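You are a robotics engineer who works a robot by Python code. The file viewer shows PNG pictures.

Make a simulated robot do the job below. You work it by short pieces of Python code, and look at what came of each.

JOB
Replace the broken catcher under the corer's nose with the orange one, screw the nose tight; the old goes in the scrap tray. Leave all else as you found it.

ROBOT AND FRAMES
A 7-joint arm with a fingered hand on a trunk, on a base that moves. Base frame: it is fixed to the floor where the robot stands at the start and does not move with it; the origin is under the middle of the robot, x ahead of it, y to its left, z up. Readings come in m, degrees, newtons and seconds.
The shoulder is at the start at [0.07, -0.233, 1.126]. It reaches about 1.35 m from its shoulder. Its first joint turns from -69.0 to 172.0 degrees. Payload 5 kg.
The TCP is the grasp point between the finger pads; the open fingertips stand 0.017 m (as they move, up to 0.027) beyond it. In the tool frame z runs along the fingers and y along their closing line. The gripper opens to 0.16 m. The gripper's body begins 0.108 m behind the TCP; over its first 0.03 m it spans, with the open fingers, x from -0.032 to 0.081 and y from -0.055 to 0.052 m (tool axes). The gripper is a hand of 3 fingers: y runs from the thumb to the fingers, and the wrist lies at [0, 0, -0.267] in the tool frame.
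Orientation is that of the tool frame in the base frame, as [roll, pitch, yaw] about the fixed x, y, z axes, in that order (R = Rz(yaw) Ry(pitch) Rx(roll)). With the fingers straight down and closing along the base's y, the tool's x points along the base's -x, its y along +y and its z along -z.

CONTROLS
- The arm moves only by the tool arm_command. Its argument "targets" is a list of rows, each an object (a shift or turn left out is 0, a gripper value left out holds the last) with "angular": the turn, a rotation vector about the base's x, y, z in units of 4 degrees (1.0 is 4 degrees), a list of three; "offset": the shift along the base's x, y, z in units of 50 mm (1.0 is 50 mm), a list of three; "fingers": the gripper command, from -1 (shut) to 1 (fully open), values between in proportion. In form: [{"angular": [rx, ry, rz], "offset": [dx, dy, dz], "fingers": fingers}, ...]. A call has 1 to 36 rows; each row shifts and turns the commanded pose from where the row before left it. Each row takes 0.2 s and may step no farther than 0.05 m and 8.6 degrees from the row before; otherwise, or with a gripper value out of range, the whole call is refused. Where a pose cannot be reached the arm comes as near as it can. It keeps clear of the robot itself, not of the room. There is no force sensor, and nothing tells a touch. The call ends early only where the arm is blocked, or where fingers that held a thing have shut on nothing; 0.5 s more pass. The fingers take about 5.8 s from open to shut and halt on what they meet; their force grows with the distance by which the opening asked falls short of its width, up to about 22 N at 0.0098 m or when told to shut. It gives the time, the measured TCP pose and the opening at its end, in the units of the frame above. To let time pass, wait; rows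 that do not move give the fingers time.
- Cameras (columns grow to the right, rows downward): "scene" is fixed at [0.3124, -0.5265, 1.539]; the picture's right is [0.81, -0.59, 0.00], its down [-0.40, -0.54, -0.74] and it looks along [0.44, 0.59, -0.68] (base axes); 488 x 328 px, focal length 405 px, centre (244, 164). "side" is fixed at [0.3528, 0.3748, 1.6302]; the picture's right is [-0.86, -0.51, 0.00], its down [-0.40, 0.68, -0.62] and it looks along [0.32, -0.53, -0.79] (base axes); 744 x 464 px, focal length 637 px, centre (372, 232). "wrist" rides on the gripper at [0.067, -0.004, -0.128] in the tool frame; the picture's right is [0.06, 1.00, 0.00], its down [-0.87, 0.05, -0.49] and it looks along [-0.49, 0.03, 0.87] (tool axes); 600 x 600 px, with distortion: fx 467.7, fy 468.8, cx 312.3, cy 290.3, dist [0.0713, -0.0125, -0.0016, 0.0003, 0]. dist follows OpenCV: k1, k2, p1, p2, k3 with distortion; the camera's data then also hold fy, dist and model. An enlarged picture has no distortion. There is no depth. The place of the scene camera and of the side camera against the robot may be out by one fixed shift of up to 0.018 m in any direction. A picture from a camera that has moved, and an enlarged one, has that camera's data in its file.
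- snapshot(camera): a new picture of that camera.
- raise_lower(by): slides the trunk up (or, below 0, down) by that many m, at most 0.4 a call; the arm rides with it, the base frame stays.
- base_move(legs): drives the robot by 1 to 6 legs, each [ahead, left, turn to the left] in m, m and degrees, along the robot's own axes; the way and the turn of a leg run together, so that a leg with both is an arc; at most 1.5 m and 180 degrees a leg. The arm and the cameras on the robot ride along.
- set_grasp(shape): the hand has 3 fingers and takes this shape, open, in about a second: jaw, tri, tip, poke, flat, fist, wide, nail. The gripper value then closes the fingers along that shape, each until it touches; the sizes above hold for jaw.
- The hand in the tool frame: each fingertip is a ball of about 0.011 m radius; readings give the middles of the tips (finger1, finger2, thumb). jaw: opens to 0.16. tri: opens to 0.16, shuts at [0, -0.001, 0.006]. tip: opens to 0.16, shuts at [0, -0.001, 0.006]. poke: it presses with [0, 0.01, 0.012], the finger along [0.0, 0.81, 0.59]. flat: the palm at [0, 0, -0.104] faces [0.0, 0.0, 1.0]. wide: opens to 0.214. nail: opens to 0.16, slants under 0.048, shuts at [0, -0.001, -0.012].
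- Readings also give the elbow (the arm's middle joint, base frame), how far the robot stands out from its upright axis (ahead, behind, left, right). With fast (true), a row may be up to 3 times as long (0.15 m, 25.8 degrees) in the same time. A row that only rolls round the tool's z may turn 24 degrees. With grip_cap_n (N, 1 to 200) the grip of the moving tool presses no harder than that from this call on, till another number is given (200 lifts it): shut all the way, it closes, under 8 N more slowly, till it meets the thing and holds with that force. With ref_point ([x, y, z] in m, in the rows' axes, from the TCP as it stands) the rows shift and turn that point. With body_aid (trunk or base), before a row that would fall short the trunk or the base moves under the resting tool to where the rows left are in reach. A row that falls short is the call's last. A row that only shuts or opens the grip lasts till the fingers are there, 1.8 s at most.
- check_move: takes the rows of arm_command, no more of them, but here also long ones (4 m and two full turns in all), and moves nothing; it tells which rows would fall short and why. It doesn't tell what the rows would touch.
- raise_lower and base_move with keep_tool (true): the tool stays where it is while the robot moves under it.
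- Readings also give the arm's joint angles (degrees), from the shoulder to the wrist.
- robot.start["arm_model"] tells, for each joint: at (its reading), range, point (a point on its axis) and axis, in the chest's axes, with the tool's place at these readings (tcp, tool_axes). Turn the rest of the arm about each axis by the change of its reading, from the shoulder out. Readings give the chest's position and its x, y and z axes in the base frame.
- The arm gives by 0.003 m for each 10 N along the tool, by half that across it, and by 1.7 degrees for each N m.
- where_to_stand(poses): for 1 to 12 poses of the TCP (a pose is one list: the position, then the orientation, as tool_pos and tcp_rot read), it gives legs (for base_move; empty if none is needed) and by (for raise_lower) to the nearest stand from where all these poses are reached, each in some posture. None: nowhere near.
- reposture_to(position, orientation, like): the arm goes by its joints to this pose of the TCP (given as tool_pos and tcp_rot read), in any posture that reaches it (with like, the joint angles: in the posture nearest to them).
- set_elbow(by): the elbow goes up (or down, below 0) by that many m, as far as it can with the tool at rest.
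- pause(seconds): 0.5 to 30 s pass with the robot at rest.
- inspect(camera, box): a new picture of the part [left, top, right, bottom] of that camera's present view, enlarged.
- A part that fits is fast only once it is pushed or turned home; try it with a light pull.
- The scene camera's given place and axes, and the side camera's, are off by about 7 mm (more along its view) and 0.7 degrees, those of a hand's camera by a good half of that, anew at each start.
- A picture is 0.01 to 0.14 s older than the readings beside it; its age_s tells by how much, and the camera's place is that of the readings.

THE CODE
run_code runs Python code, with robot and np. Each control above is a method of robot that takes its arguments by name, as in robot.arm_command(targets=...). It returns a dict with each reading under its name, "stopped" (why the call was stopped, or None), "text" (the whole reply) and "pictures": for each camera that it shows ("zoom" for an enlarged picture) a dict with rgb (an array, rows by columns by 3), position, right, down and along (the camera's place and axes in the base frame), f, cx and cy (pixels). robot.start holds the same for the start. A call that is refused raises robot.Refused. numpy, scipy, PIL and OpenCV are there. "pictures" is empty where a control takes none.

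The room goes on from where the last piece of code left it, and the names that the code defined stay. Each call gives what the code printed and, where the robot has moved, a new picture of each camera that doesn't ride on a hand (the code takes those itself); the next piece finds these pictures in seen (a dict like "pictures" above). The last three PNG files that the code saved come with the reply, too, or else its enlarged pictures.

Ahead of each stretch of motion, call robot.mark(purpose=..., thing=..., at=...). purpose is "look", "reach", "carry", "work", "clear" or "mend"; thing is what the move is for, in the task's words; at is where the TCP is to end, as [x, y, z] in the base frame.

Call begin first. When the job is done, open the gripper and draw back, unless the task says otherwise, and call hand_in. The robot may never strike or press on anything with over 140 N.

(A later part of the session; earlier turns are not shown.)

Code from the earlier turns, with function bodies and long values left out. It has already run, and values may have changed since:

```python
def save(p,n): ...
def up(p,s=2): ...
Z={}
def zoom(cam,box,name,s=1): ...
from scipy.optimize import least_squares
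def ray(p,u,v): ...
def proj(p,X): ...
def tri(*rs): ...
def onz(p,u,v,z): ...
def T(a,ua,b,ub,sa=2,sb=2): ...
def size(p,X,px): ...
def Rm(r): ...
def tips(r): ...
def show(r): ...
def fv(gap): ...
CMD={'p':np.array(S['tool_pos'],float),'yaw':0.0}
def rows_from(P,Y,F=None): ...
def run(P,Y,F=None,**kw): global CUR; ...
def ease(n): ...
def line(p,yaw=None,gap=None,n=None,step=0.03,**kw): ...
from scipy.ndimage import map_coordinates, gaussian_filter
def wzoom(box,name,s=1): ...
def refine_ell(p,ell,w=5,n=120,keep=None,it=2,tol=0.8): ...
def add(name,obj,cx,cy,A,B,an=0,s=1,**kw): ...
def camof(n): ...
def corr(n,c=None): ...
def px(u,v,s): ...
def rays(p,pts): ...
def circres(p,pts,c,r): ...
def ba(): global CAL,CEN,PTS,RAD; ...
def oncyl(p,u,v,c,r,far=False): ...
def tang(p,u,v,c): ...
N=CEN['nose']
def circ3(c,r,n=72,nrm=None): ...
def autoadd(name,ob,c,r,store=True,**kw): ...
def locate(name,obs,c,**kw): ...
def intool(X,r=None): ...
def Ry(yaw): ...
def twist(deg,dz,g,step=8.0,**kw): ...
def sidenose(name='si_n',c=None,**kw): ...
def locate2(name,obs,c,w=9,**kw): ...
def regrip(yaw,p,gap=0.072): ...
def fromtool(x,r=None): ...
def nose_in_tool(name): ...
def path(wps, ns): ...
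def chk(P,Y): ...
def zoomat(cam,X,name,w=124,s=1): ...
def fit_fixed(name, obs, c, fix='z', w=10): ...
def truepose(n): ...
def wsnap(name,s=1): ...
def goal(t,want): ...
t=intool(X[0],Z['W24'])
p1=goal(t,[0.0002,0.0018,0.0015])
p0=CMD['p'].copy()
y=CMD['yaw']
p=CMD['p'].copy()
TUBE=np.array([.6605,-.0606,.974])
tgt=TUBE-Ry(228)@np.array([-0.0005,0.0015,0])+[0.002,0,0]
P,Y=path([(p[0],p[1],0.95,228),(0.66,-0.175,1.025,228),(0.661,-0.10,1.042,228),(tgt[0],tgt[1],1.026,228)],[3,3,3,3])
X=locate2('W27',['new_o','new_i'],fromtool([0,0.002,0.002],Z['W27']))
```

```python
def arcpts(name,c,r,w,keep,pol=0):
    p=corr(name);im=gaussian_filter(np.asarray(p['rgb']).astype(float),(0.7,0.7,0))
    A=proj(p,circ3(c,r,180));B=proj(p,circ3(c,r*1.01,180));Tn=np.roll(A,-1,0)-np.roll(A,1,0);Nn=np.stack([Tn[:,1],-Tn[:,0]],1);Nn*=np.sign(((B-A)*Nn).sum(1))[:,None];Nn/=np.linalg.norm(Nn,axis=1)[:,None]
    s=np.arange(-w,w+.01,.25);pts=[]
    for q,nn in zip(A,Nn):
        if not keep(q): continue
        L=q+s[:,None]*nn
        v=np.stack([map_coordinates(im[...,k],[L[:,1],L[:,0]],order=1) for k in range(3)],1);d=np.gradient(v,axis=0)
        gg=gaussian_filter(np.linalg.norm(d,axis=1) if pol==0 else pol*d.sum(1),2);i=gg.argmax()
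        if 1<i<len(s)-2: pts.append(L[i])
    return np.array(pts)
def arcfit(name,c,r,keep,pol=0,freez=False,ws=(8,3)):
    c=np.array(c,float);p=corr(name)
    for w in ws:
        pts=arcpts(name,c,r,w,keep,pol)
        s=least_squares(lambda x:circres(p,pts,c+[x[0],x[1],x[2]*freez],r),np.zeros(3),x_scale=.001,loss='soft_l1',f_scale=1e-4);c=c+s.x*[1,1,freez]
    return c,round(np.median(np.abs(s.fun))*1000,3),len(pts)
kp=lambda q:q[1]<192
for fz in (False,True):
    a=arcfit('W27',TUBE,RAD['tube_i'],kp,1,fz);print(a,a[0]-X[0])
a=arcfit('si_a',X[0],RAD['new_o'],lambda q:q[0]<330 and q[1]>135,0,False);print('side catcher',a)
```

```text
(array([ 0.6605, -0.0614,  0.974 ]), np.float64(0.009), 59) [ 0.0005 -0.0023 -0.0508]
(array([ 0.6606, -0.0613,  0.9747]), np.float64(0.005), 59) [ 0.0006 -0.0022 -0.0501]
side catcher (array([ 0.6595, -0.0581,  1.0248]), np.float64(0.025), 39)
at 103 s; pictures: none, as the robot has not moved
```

```python
p0=CMD['p'].copy();y=CMD['yaw'];d=np.array([0.0007,-0.0023,0])
r=run([p0+d*0.7-[0,0,0.008],p0+d-[0,0,0.018],p0+d-[0,0,0.026],p0+d-[0,0,0.030]],[y]*4)
wsnap('W28',2)
X=locate2('W28',['new_o','new_i'],fromtool([0,0.002,0.002],Z['W28']));print(X,intool(X[0],Z['W28']))
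SH=np.array([.6605,-.0606,.9621])
print('shoulder W27',arcfit('W27',SH,0.027,lambda q:q[1]<180,-1,ws=(5,3)))
a=arcfit('W28',SH,0.027,lambda q:q[1]<200,-1,ws=(5,3));print(a,a[0]-X[0])
zoomat('side',TUBE+[0,0,.02],'si_a')
print('side catcher',arcfit('si_a',X[0],RAD['new_o'],lambda q:q[0]<335 and q[1]>215,0,False))
```

```text
t 103.9 pos [0.6594, -0.0595, 0.9964] rot [-180.0, 0.1, 47.9] gap 0.0382 stop None
  tips [[0.0157, 0.0295, 0.0064], [-0.0157, 0.0309, 0.0067], [0.0001, -0.032, 0.0049]] q [131.6, 25.1, -115.6, 114.5, -68.8, 31.0, -141.2]
W28 pose by picture [ 0.6601 -0.0611  0.9962] [179.9031   0.1488  48.0199]
(array([ 0.6604, -0.063 ,  0.9923]), np.float64(0.137), [97, 120]) [-0.0012  0.0015  0.0039]
shoulder W27 (array([ 0.6605, -0.0613,  0.9621]), np.float64(0.013), 63)
(array([ 0.6609, -0.061 ,  0.9621]), np.float64(0.011), 62) [ 0.0005  0.002  -0.0302]
side catcher (array([ 0.6614, -0.0636,  0.9923]), np.float64(0.033), 37)
at 104 s; pictures: scene, side, W28.png, si_a.png
```

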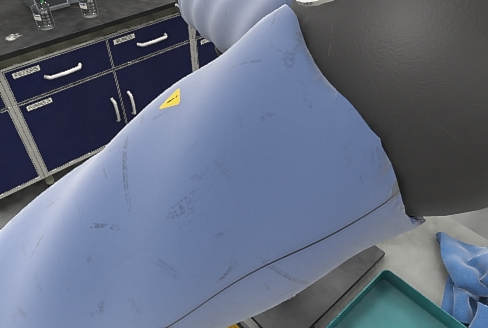

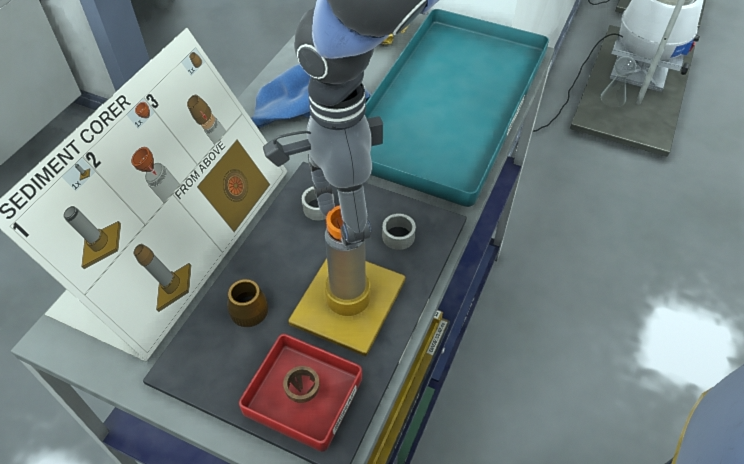

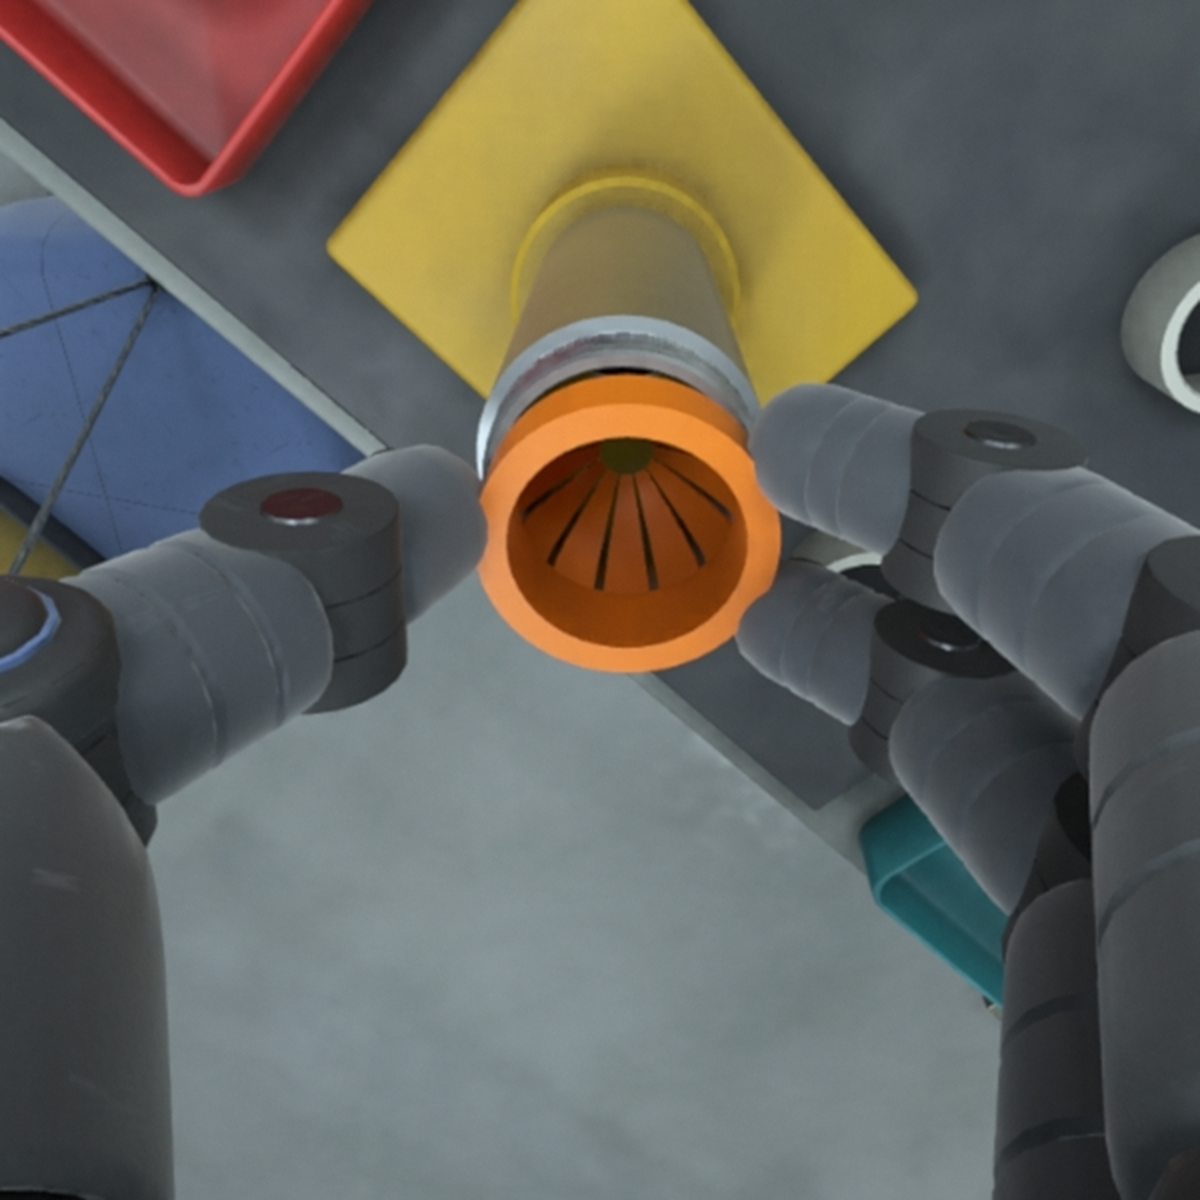

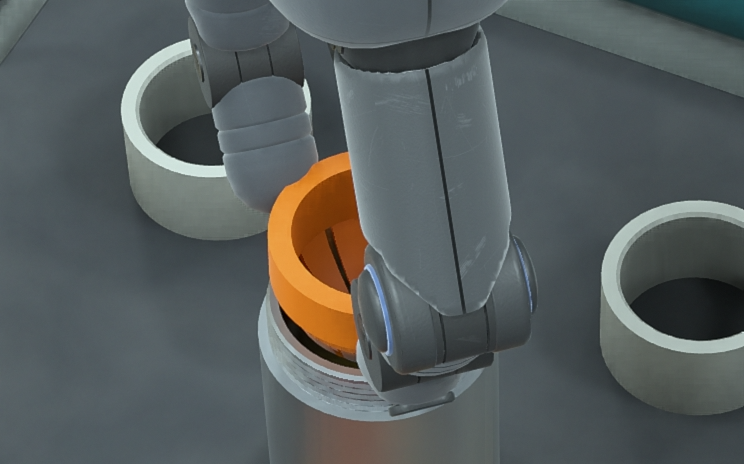

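```python
p0=CMD['p'].copy();y=CMD['yaw'];d=np.array([0.0003,0.0015,0])
r=run([p0+d-[0,0,0.0005],p0+d-[0,0,0.003],p0+d-[0,0,0.006],p0+d-[0,0,0.009]],[y]*4)
wsnap('W29',2)
X=locate2('W29',['new_o','new_i'],fromtool([0,0.002,0.002],Z['W29']));print(X,intool(X[0],Z['W29']))
a=arcfit('W29',SH,0.027,lambda q:q[1]<200,-1,ws=(5,3));print(a,a[0]-X[0])
zoomat('side',TUBE+[0,0,.02],'si_a')
print('side catcher',arcfit('si_a',[.6605,-.0606,.9859],RAD['new_o'],lambda q:q[0]<335 and q[1]>235,0,False))
```

```text
t 105.0 pos [0.6596, -0.0584, 0.9882] rot [-180.0, 0.1, 47.9] gap 0.0382 stop None
  tips [[0.0157, 0.0295, 0.0064], [-0.0157, 0.0309, 0.0067], [0.0001, -0.032, 0.0049]] q [130.9, 25.0, -115.7, 114.8, -68.5, 30.2, -140.8]
W29 pose by picture [ 0.659  -0.0573  0.9876] [179.9966   0.0361  47.876 ]
(array([ 0.6597, -0.0587,  0.9852]), np.float64(0.04), [97, 120]) [-0.0006  0.0014  0.0024]
(array([ 0.6601, -0.0585,  0.9621]), np.float64(0.035), 55) [ 0.0004  0.0002 -0.0231]
side catcher (array([ 0.6604, -0.0608,  0.9859]), np.float64(0.026), 40)
at 105 s; pictures: scene, side, W29.png, si_a.png
```

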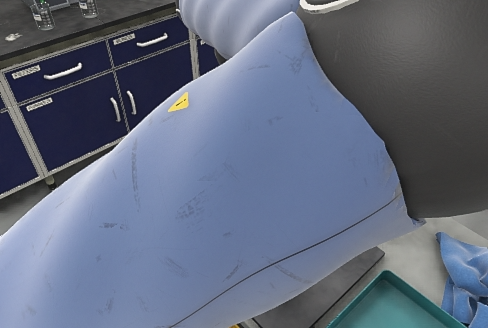

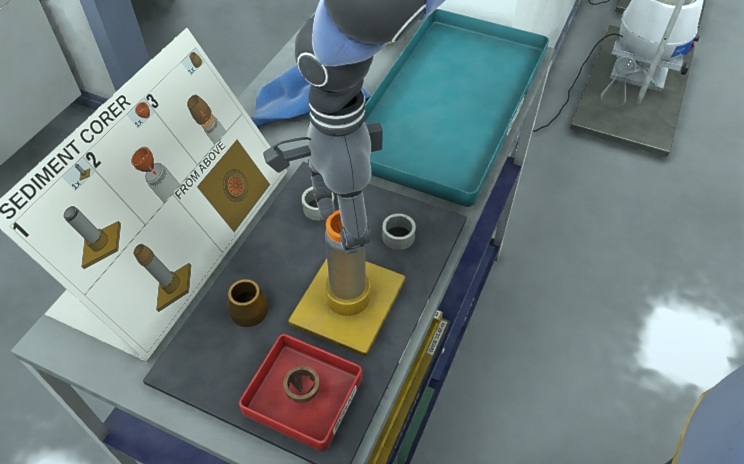

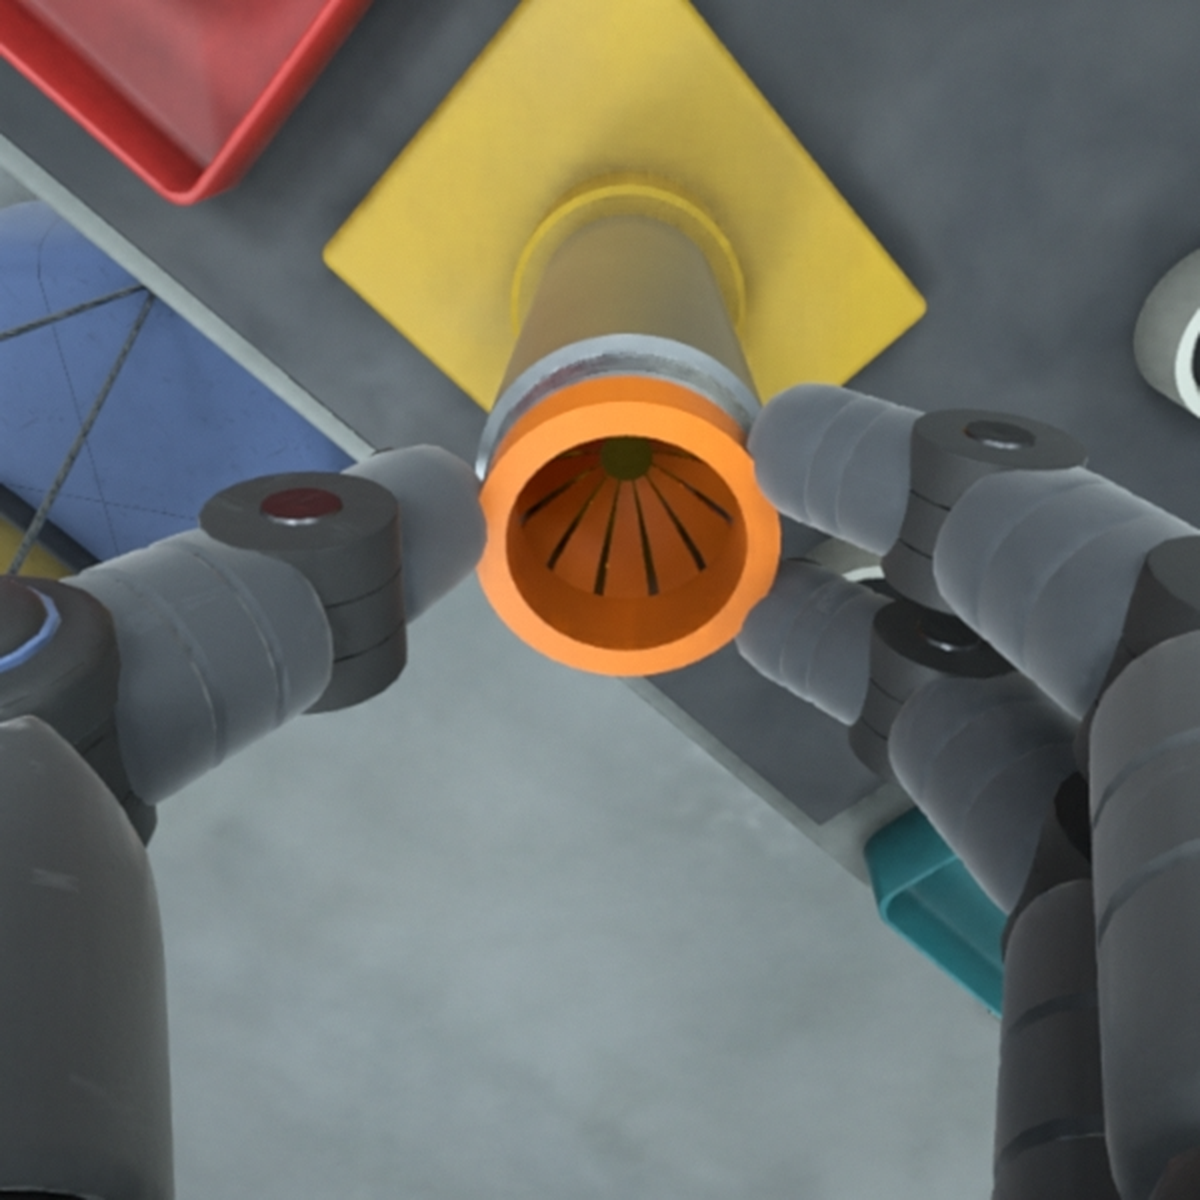

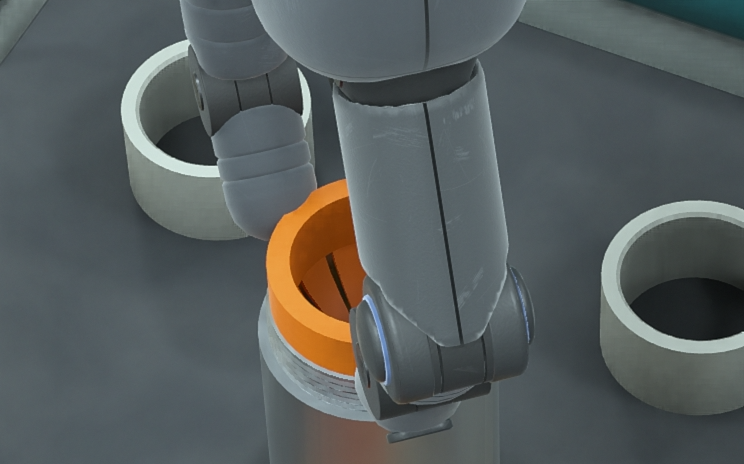

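```python
p=CMD['p'].copy();y=CMD['yaw'];NM=np.array([0.7835,0.0296,0.8448])
tgt=NM-Ry(228)@np.array([0,0.0015,0])+[0.0035,-0.001,0]
P,Y=path([(p[0],p[1],1.022,228),(0.75,0.005,1.02,228),(tgt[0],tgt[1],0.95,228),(tgt[0],tgt[1],0.862,228)],[2,4,3,4])
tx=robot.check_move(targets=rows_from(P+[P[-1]-[0,0,0.05]],Y+[228])[0])['text'];print(tx)
if tx.startswith('every'):
    robot.mark(purpose='clear',thing="orange catcher",at=[0.659,-0.059,0.988])
    r=run([p],[y],[fv(0.06)])
    robot.mark(purpose='reach',thing="corer's nose",at=[0.7825,0.0306,0.812])
    r=run(P,Y,[fv(0.074)]*len(P))
    wsnap('W30',1)
    X=locate2('W30',['nose_o','nose_i'],NM);print(X,intool(X[0],Z['W30']))
    zoomat('side',TUBE,'si_a',s=2);print(fit_fixed('si_a',['new_o','new_i'],[.6605,-.0606,.985],'r'))
```

```text
max step 0.0335 0.0 13
every row is in reach
fingertips at the last pose, as now bent (base frame): [[0.815, 0.023, 0.806], [0.796, 0.0, 0.805], [0.759, 0.053, 0.807]]
t 106.2 pos [0.6602, -0.0586, 0.9884] rot [-180.0, 0.1, 47.9] gap 0.059 stop None
  tips [[0.0147, 0.0409, 0.0059], [-0.0144, 0.0408, 0.0072], [-0.0008, -0.0419, 0.0051]] q [130.9, 25.0, -115.7, 114.8, -68.4, 30.1, -140.8]
t 109.3 pos [0.7837, 0.0315, 0.8614] rot [-180.0, 0.1, 47.9] gap 0.0734 stop None
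  tips [[0.0153, 0.0474, 0.0059], [-0.0155, 0.0466, 0.0069], [-0.0005, -0.0499, 0.0055]] q [118.5, 11.9, -120.8, 95.2, -63.4, 25.4, -146.3]
W30 pose by picture [0.7841 0.0304 0.8606] [-179.9787    0.1496   47.9112]
(array([0.7835, 0.0305, 0.8434]), np.float64(0.059), [120, 120]) [-0.0003 -0.0005  0.0172]
(array([ 0.66  , -0.0609,  0.9858]), np.float64(0.045), [116, 120])
at 109 s; pictures: scene, side, W30.png, si_a.png
```

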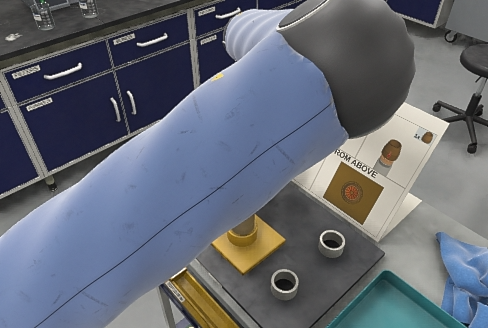

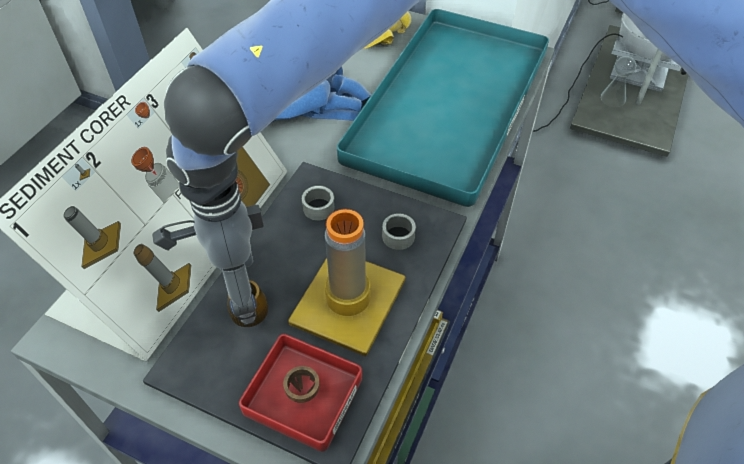

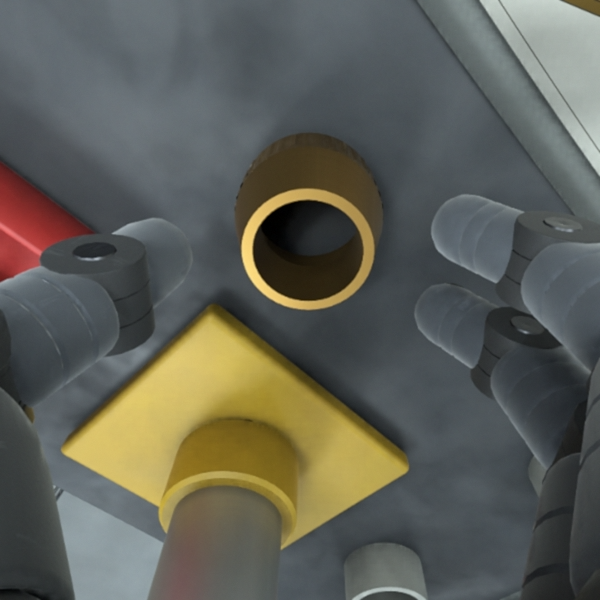

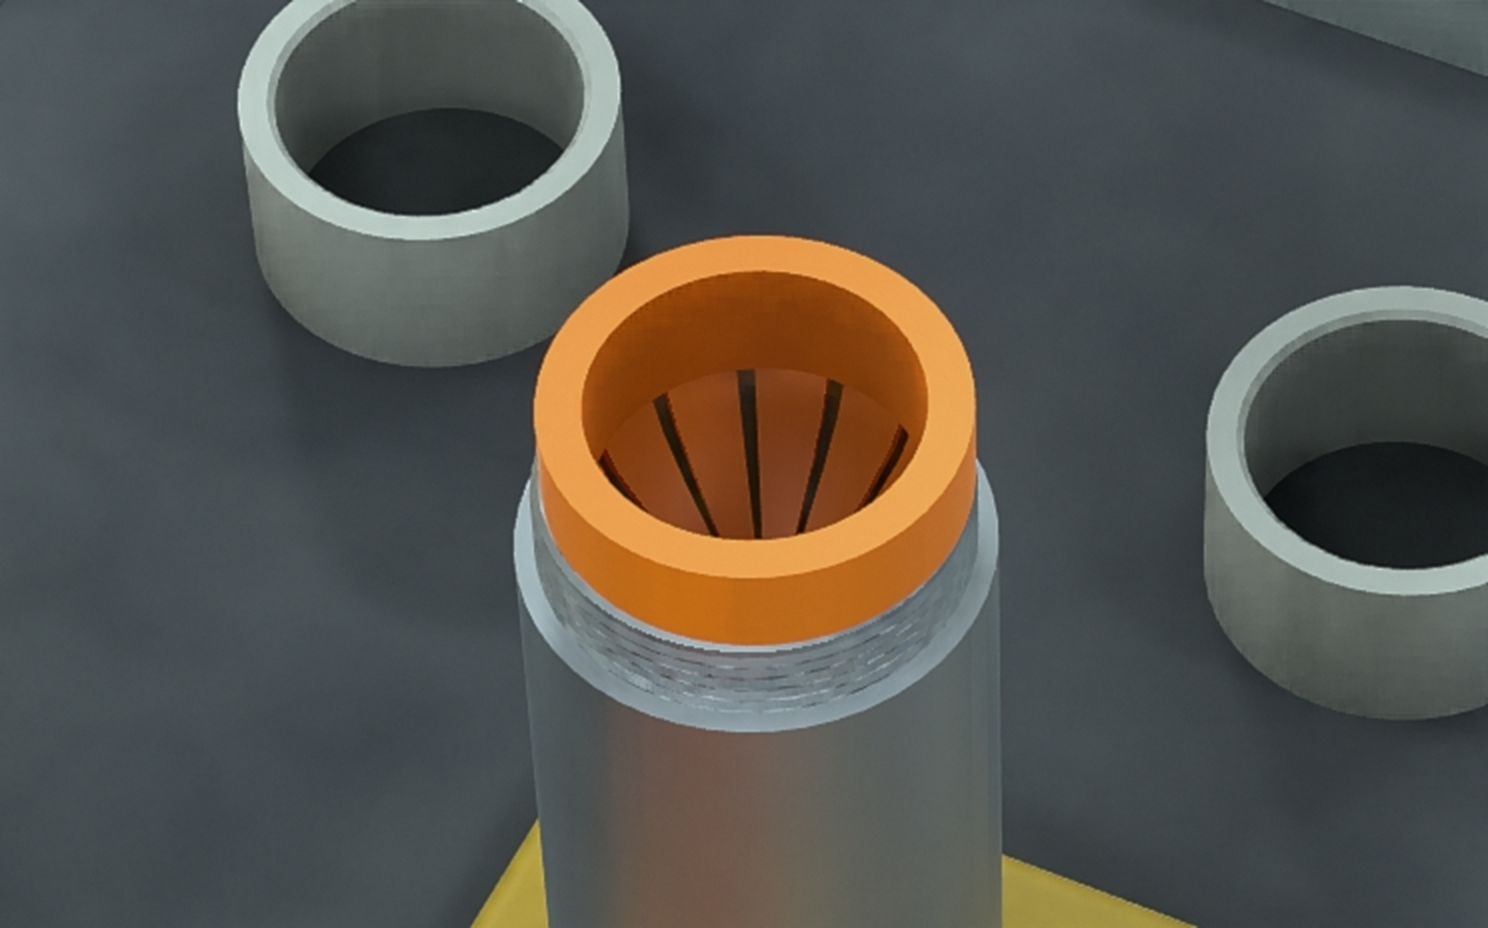

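```python
t=intool(X[0],Z['W30']);p1=goal(t,[0.0002,0.0017,-0.033]);p0=CMD['p'].copy();y=CMD['yaw']
P=[p0+(p1-p0)*a for a in (0.3,0.62,0.85,0.96,1)]+[p1,p1]
r=run(P,[y]*7,[fv(0.07)]*5+[-1,-1],grip_cap_n=200)
wsnap('W31',1);t=nose_in_tool('W31')
if r['finger_gap']<0.053 and abs(t[2]+0.033)<0.003:
    robot.mark(purpose='carry',thing="corer's nose",at=[0.659,-0.060,0.989])
    tgt=TUBE-Ry(252)@(t*[1,1,0])+[0.002,-0.001,0];p=CMD['p'].copy()
    P,Y=path([(p[0],p[1],0.86,230),(0.778,0.024,1.0,239),(0.715,-0.02,1.04,246),(tgt[0],tgt[1],1.018,252)],[3,5,3,4])
    r=run(P,Y)
    wsnap('W32',2);t=nose_in_tool('W32')
    zoomat('side',TUBE+[0,0,.035],'si_a',s=2)
```

```text
t 112.2 pos [0.7818, 0.0333, 0.8109] rot [179.9, 0.1, 47.9] gap 0.0481 stop None
  tips [[0.0147, 0.0354, 0.006], [-0.0158, 0.0357, 0.0057], [-0.0001, -0.0355, 0.0048]] q [115.1, 11.6, -121.8, 95.4, -61.7, 21.7, -145.5]
W31 pose by picture [0.7817 0.0318 0.8107] [179.9322   0.2271  47.9656]
W31 (array([0.7837, 0.0301, 0.8441]), np.float64(0.044), [120, 120]) tool [-0.      0.0027 -0.0334]
max step 0.0333 2.37 15
t 115.7 pos [0.6585, -0.0593, 1.02] rot [179.9, -0.2, 71.8] gap 0.0481 stop None
  tips [[0.0147, 0.0354, 0.006], [-0.0158, 0.0357, 0.0057], [-0.0001, -0.0355, 0.0048]] q [135.7, 24.3, -118.4, 114.5, -65.9, 33.9, -164.7]
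W32 pose by picture [ 0.6567 -0.0602  1.0193] [179.9019  -0.1233  71.8369]
W32 (array([ 0.6589, -0.0621,  1.0519]), np.float64(0.093), [115, 119]) tool [-0.001   0.0028 -0.0326]
at 116 s; pictures: scene, side, W31.png, W32.png, si_a.png
```

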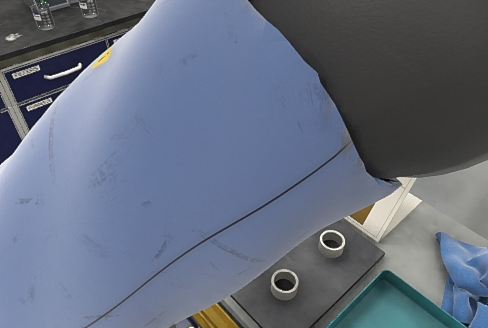

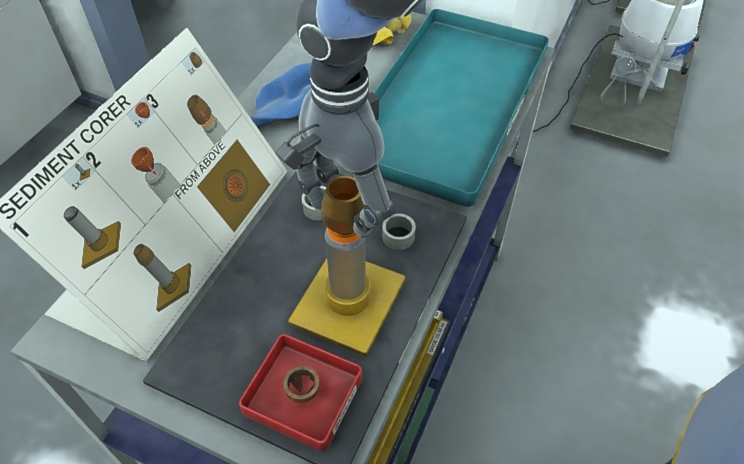

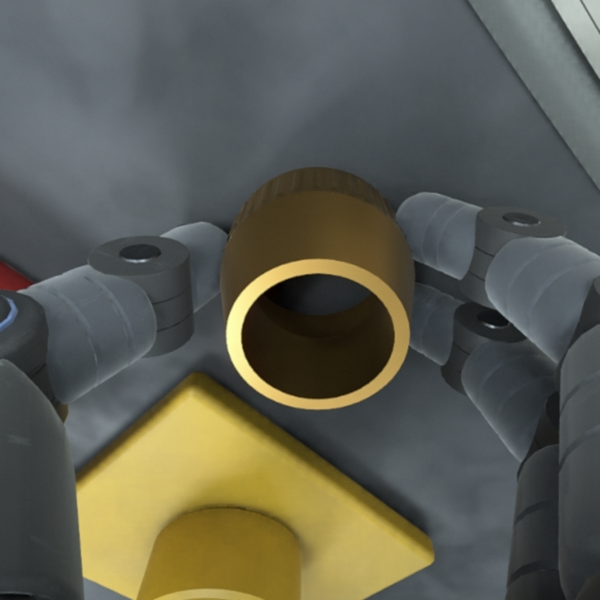

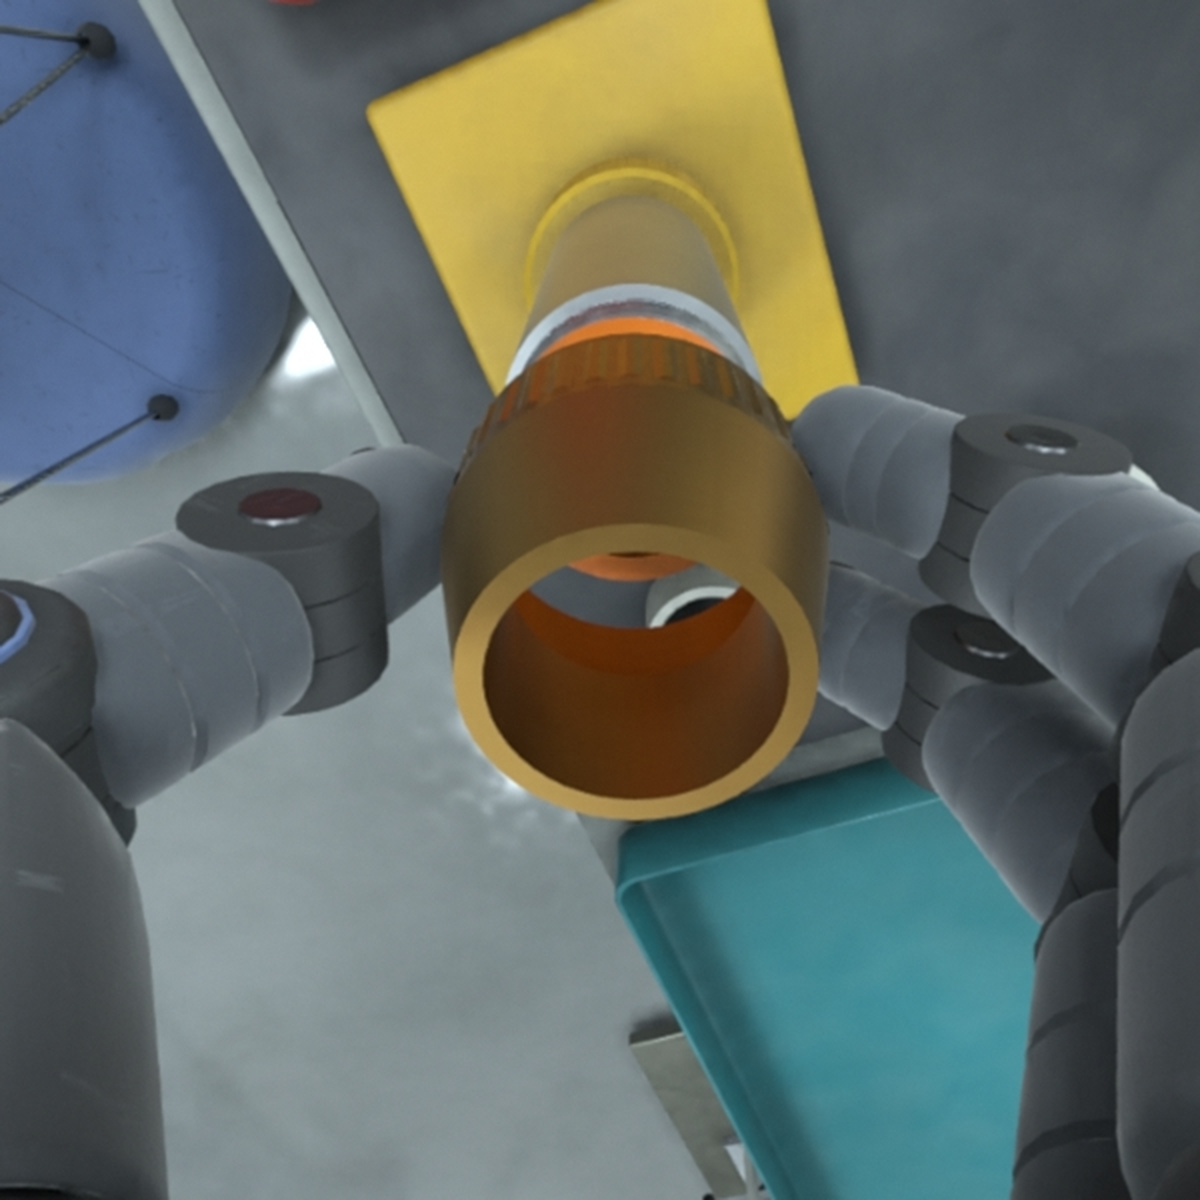

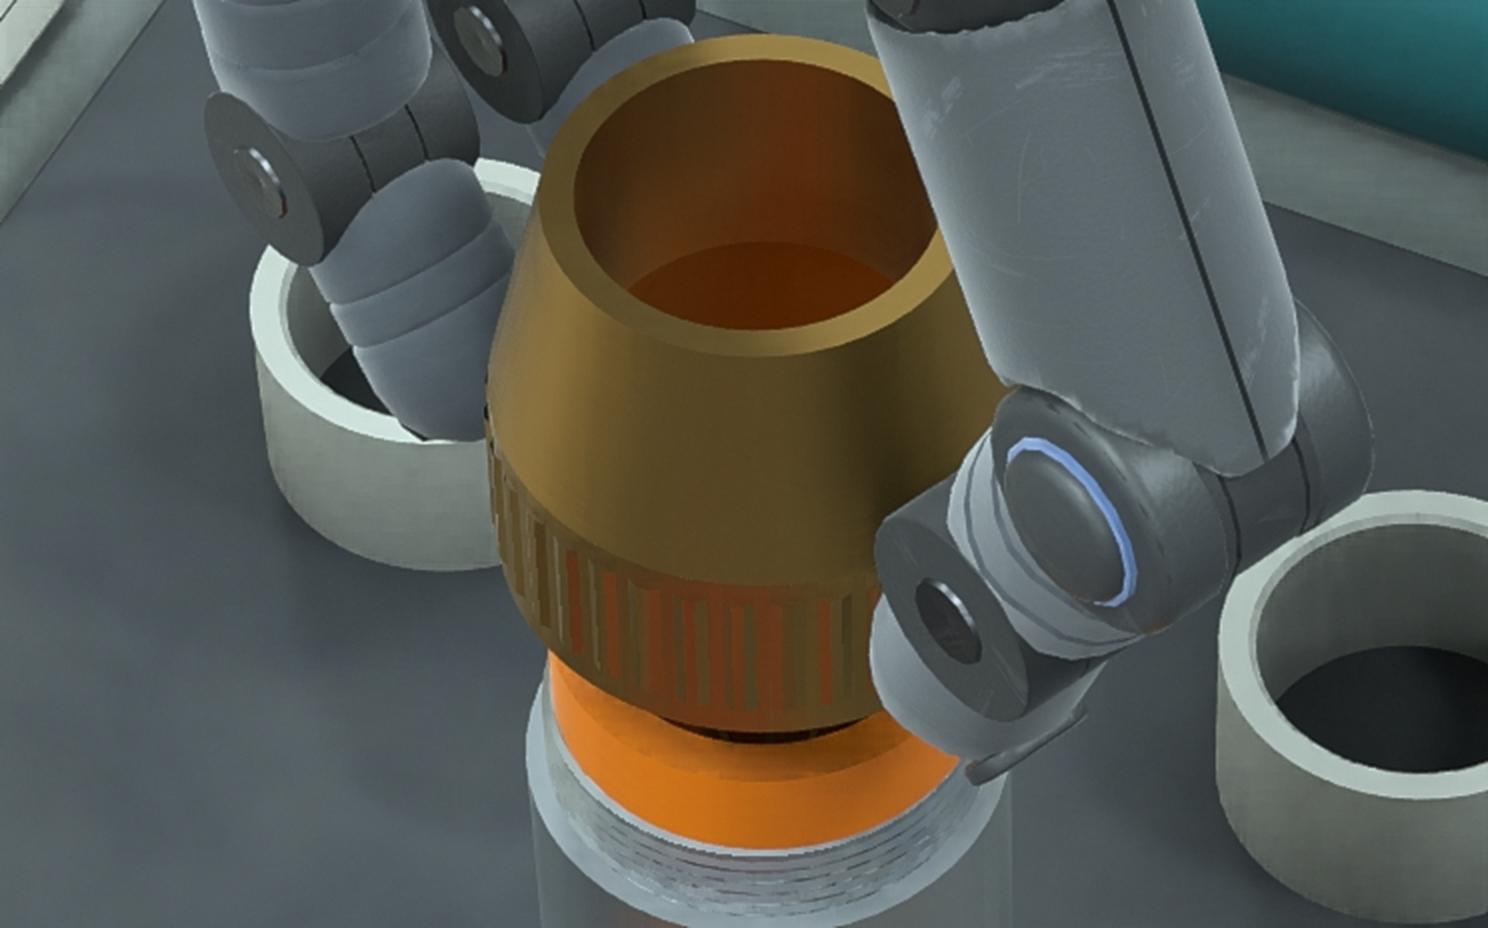

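```python
def align(tag,zn):
    w=wzoom([215,120,425,330],'w_'+tag);truepose('w_'+tag);wn='w_'+tag
    top=fromtool(TN,w);bot=top-[0,0,0.0521]
    ub=proj(corr(wn),bot+Ry(CMD['yaw'])@[0.029,0,0])[0]
    b=arcfit(wn,bot,0.0290,lambda q:q[1]<ub[1]+75,0,ws=(8,3));print('wrist nose top',top,'bottom',b)
    us=proj(corr(wn),SH+Ry(CMD['yaw'])@[0.027,0,0])[0]
    a=arcfit(wn,SH,0.027,lambda q:q[1]<us[1]+min(90,1.3*(ub[1]-us[1])),-1,ws=(14,4));print('wrist shoulder',a)
    d=(a[0]-b[0])*[1,1,0];print('wrist: tube - nose bottom',d,'tool',Ry(CMD['yaw']).T@d)
    sn='si_'+tag;zoomat('side',TUBE+[0,0,.03],sn,s=1)
    st=fit_fixed(sn,['nose_o','nose_i'],top,'z');print('side top',st)
    u=proj(corr(sn),st[0]-[0,0,0.0521])[0]
    sb=arcfit(sn,st[0]-[0,0,0.0521],0.029,lambda q:q[1]>u[1]+35 and q[0]<u[0]+45,0,ws=(4,2));print('side bottom',sb)
    n=np.array([0.816,0.577,0]);ty=Ry(CMD['yaw'])[:,1]
    e=np.linalg.solve(np.array([n[:2],ty[:2]]),[n@(TUBE-sb[0]),ty@d]);print('side: tube - bottom',(TUBE-sb[0])[:2],'combined laterals',e)
    return e
TN=t.copy()
e=align('al',0)
```

```text
wrist nose top [ 0.6589 -0.0621  1.0519] bottom (array([ 0.6591, -0.0614,  0.9998]), np.float64(0.021), 46)
wrist shoulder (array([ 0.6597, -0.0603,  0.9621]), np.float64(0.012), 57)
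wrist: tube - nose bottom [ 0.0006  0.0011 -0.    ] tool [0.0012 0.0003 0.    ]
side top (array([ 0.6594, -0.0622,  1.0519]), np.float64(0.129), [95, 104])
side bottom (array([ 0.6597, -0.0618,  0.9998]), np.float64(0.056), 44)
side: tube - bottom [0.0008 0.0012] combined laterals [0.0007 0.0013]
at 116 s; pictures: w_al.png, si_al.png
```

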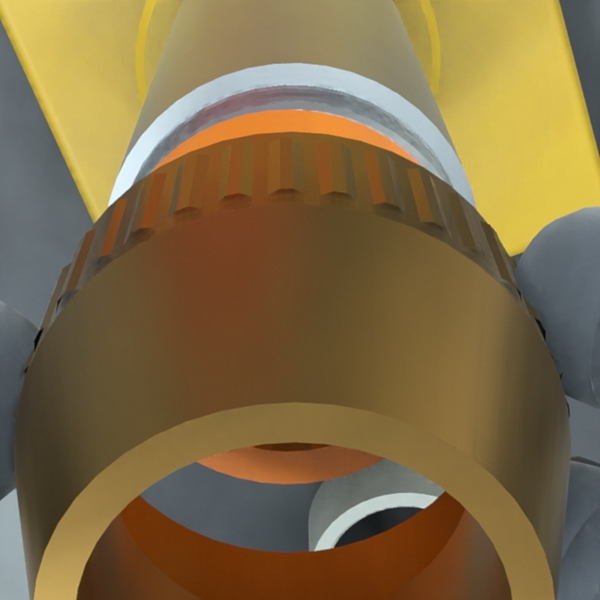

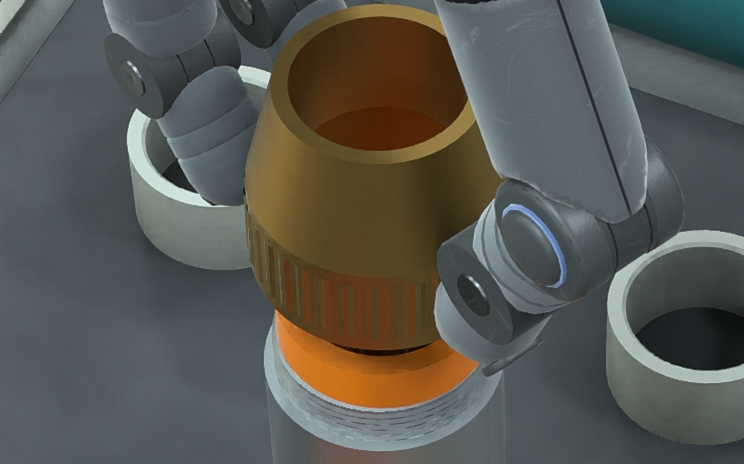

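```python
p0=CMD['p'].copy();y=CMD['yaw'];d=np.array([0.0005,0.001,0])
r=run([p0+d-[0,0,0.005],p0+d-[0,0,0.009],p0+d-[0,0,0.011]],[y]*3)
e=align('al',0)
```

```text
t 116.6 pos [0.6579, -0.058, 1.0072] rot [180.0, -0.1, 71.8] gap 0.0481 stop None
  tips [[0.0147, 0.0354, 0.006], [-0.0158, 0.0357, 0.0057], [-0.0001, -0.0355, 0.0048]] q [134.7, 24.1, -118.5, 114.8, -65.5, 32.9, -164.2]
wrist nose top [ 0.6596 -0.0592  1.0392] bottom (array([ 0.6596, -0.0585,  0.9871]), np.float64(0.025), 46)
wrist shoulder (array([ 0.66  , -0.0592,  0.9621]), np.float64(0.006), 39)
wrist: tube - nose bottom [ 0.0004 -0.0007 -0.    ] tool [-0.0006  0.0006  0.    ]
side top (array([ 0.6601, -0.0608,  1.0392]), np.float64(0.108), [99, 106])
side bottom (array([ 0.6604, -0.0604,  0.9871]), np.float64(0.041), 45)
side: tube - bottom [ 0.0001 -0.0002] combined laterals [ 0.0004 -0.0006]
at 117 s; pictures: scene, side, w_al.png, si_al.png
```

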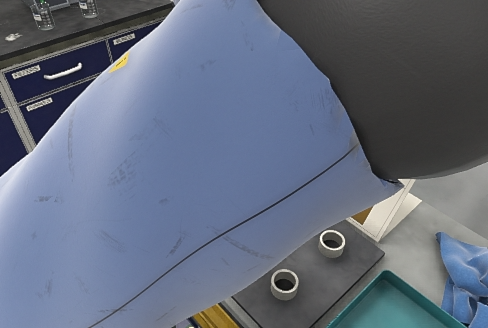

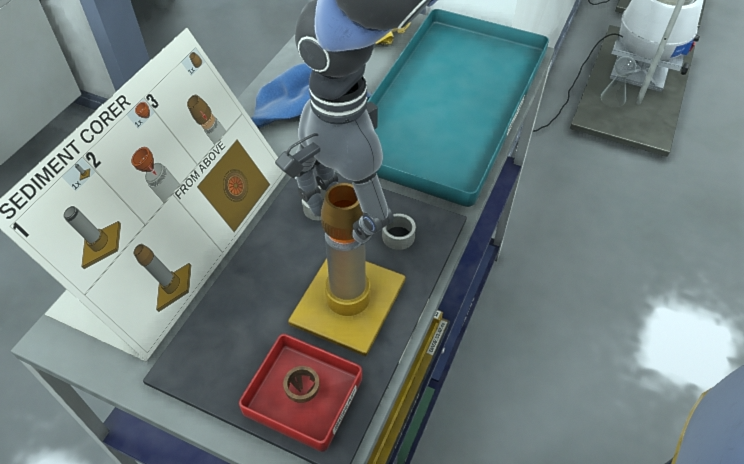

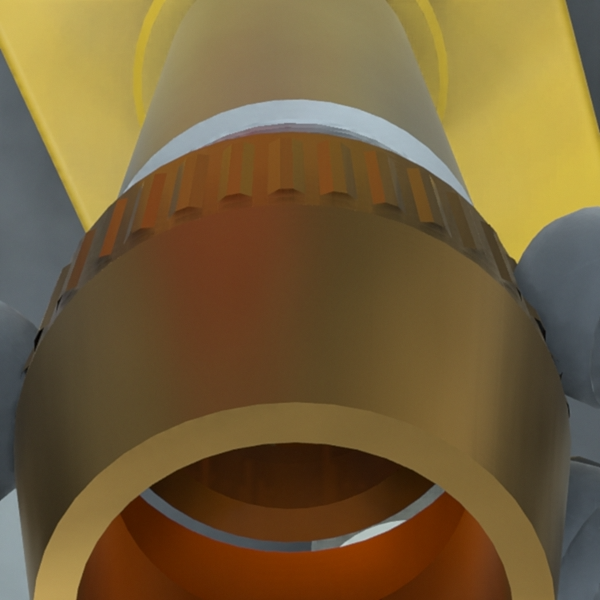

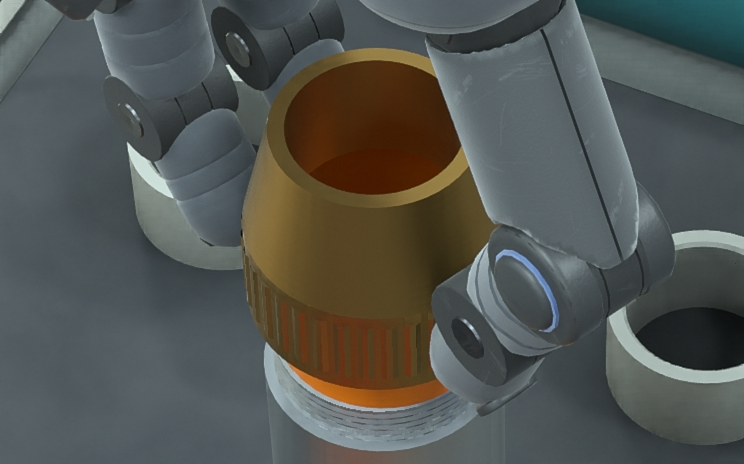

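```python
def rise(guess,name='si_n'):
    zoom('side',[283,172,407,249],name,1);best=None
    for dz in (-0.004,-0.002,0,0.002,0.004):
        try:
            a=fit_fixed(name,['nose_o','nose_i'],N+[0,0,guess+dz],'r',w=4);sc=a[1]+(240-sum(a[2]))*0.003
            if best is None or sc<best[0]: best=(sc,a)
        except Exception: pass
    a=best[1];print('side: lateral %.2f rise %.2f mm'%((a[0]-N)@[816,577,0],(a[0][2]-N[2])*1000),a[1:]);return a[0][2]-N[2]
h0=rise(0.0255)
p0=CMD['p'].copy();y=CMD['yaw'];d=np.array([0.0001,-0.0006,0])
r=run([p0+d-[0,0,k] for k in (0.001,0.004,0.007)],[y]*3)
h1=rise(h0-0.006)
if h0-h1>0.0055:
    p0=CMD['p'].copy();dz=h1-0.0070
    r=run([p0-[0,0,dz*k] for k in (0.3,0.55,0.8,1)],[y]*4)
    h2=rise(0.008)
wsnap('W33',1);t=nose_in_tool('W33')
```

```text
side: lateral -0.35 rise 24.64 mm (np.float64(0.117), [97, 108])
t 117.6 pos [0.6575, -0.0572, 0.9981] rot [180.0, -0.1, 71.8] gap 0.0481 stop None
  tips [[0.0147, 0.0354, 0.006], [-0.0158, 0.0357, 0.0057], [-0.0001, -0.0355, 0.0048]] q [134.2, 24.1, -118.6, 115.1, -65.3, 32.1, -163.9]
side: lateral -0.47 rise 17.76 mm (np.float64(0.112), [97, 108])
t 118.7 pos [0.658, -0.059, 0.9902] rot [180.0, -0.1, 71.8] gap 0.0482 stop None
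  tips [[0.0147, 0.0354, 0.006], [-0.0158, 0.0357, 0.0057], [-0.0001, -0.0355, 0.0048]] q [133.5, 24.2, -118.8, 115.4, -65.0, 31.3, -163.7]
side: lateral -0.53 rise 9.12 mm (np.float64(0.146), [99, 106])
W33 pose by picture [ 0.6573 -0.0578  0.9903] [179.9723  -0.0165  71.7335]
W33 (array([ 0.6597, -0.0596,  1.0229]), np.float64(0.086), [117, 120]) tool [-0.001   0.0028 -0.0326]
at 119 s; pictures: scene, side, si_n.png, W33.png
```

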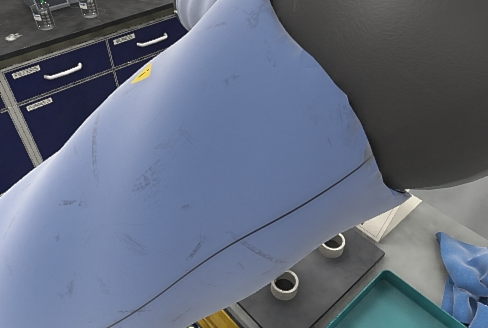

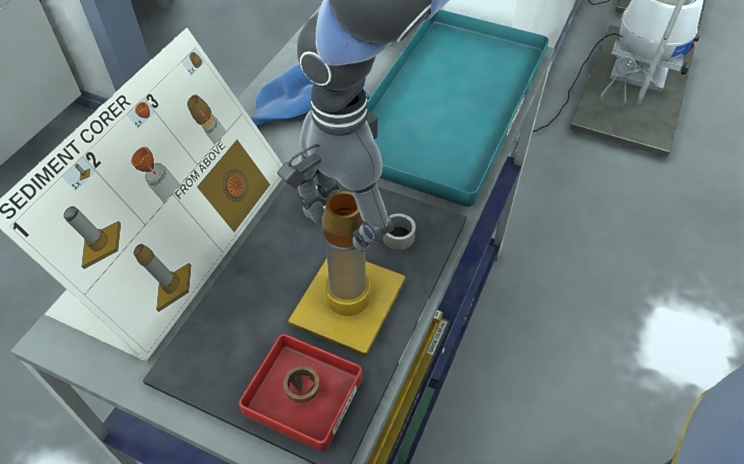

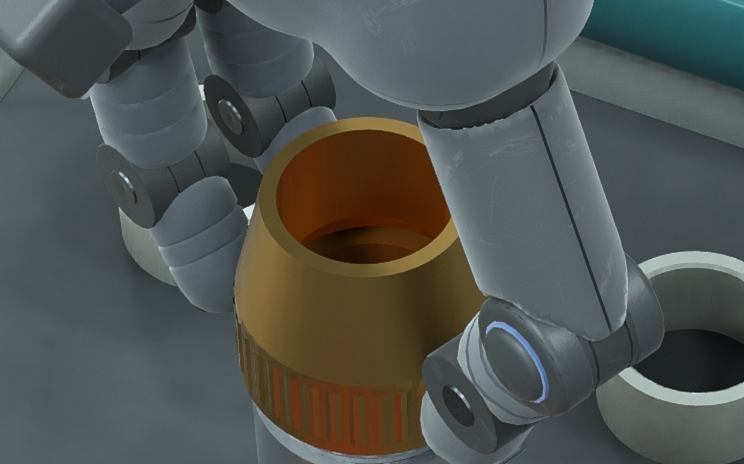

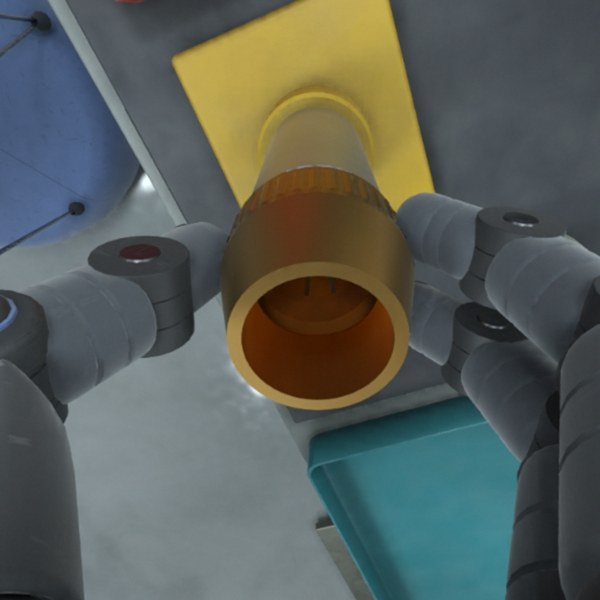

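```python
robot.mark(purpose='work',thing="corer's nose (screw on)",at=[0.660,-0.061,0.987])
g=np.array([-0.0006,0.002,0])
r=twist(-128,-0.0015,g,step=7.2)
wsnap('W34',1);t=nose_in_tool('W34');print(CMD)
h=rise(0.007)
```

```text
t 122.7 pos [0.6622, -0.06, 0.9872] rot [179.9, 0.1, -56.3] gap 0.0481 stop None
  tips [[0.0147, 0.0354, 0.006], [-0.0158, 0.0357, 0.0057], [-0.0001, -0.0355, 0.0048]] q [128.6, 25.8, -112.5, 114.1, -72.0, 29.4, -37.7]
W34 pose by picture [ 0.6615 -0.061   0.9877] [179.8225   0.1059 -56.3358]
W34 (array([ 0.6595, -0.0627,  1.0209]), np.float64(0.039), [120, 120]) tool [ 0.0003  0.0027 -0.0332]
{'p': array([ 0.6643, -0.0609,  0.9877]), 'yaw': np.float64(123.99999999999997)}
side: lateral 0.07 rise 6.60 mm (np.float64(0.037), [117, 120])
at 123 s; pictures: scene, side, W34.png, si_n.png
```

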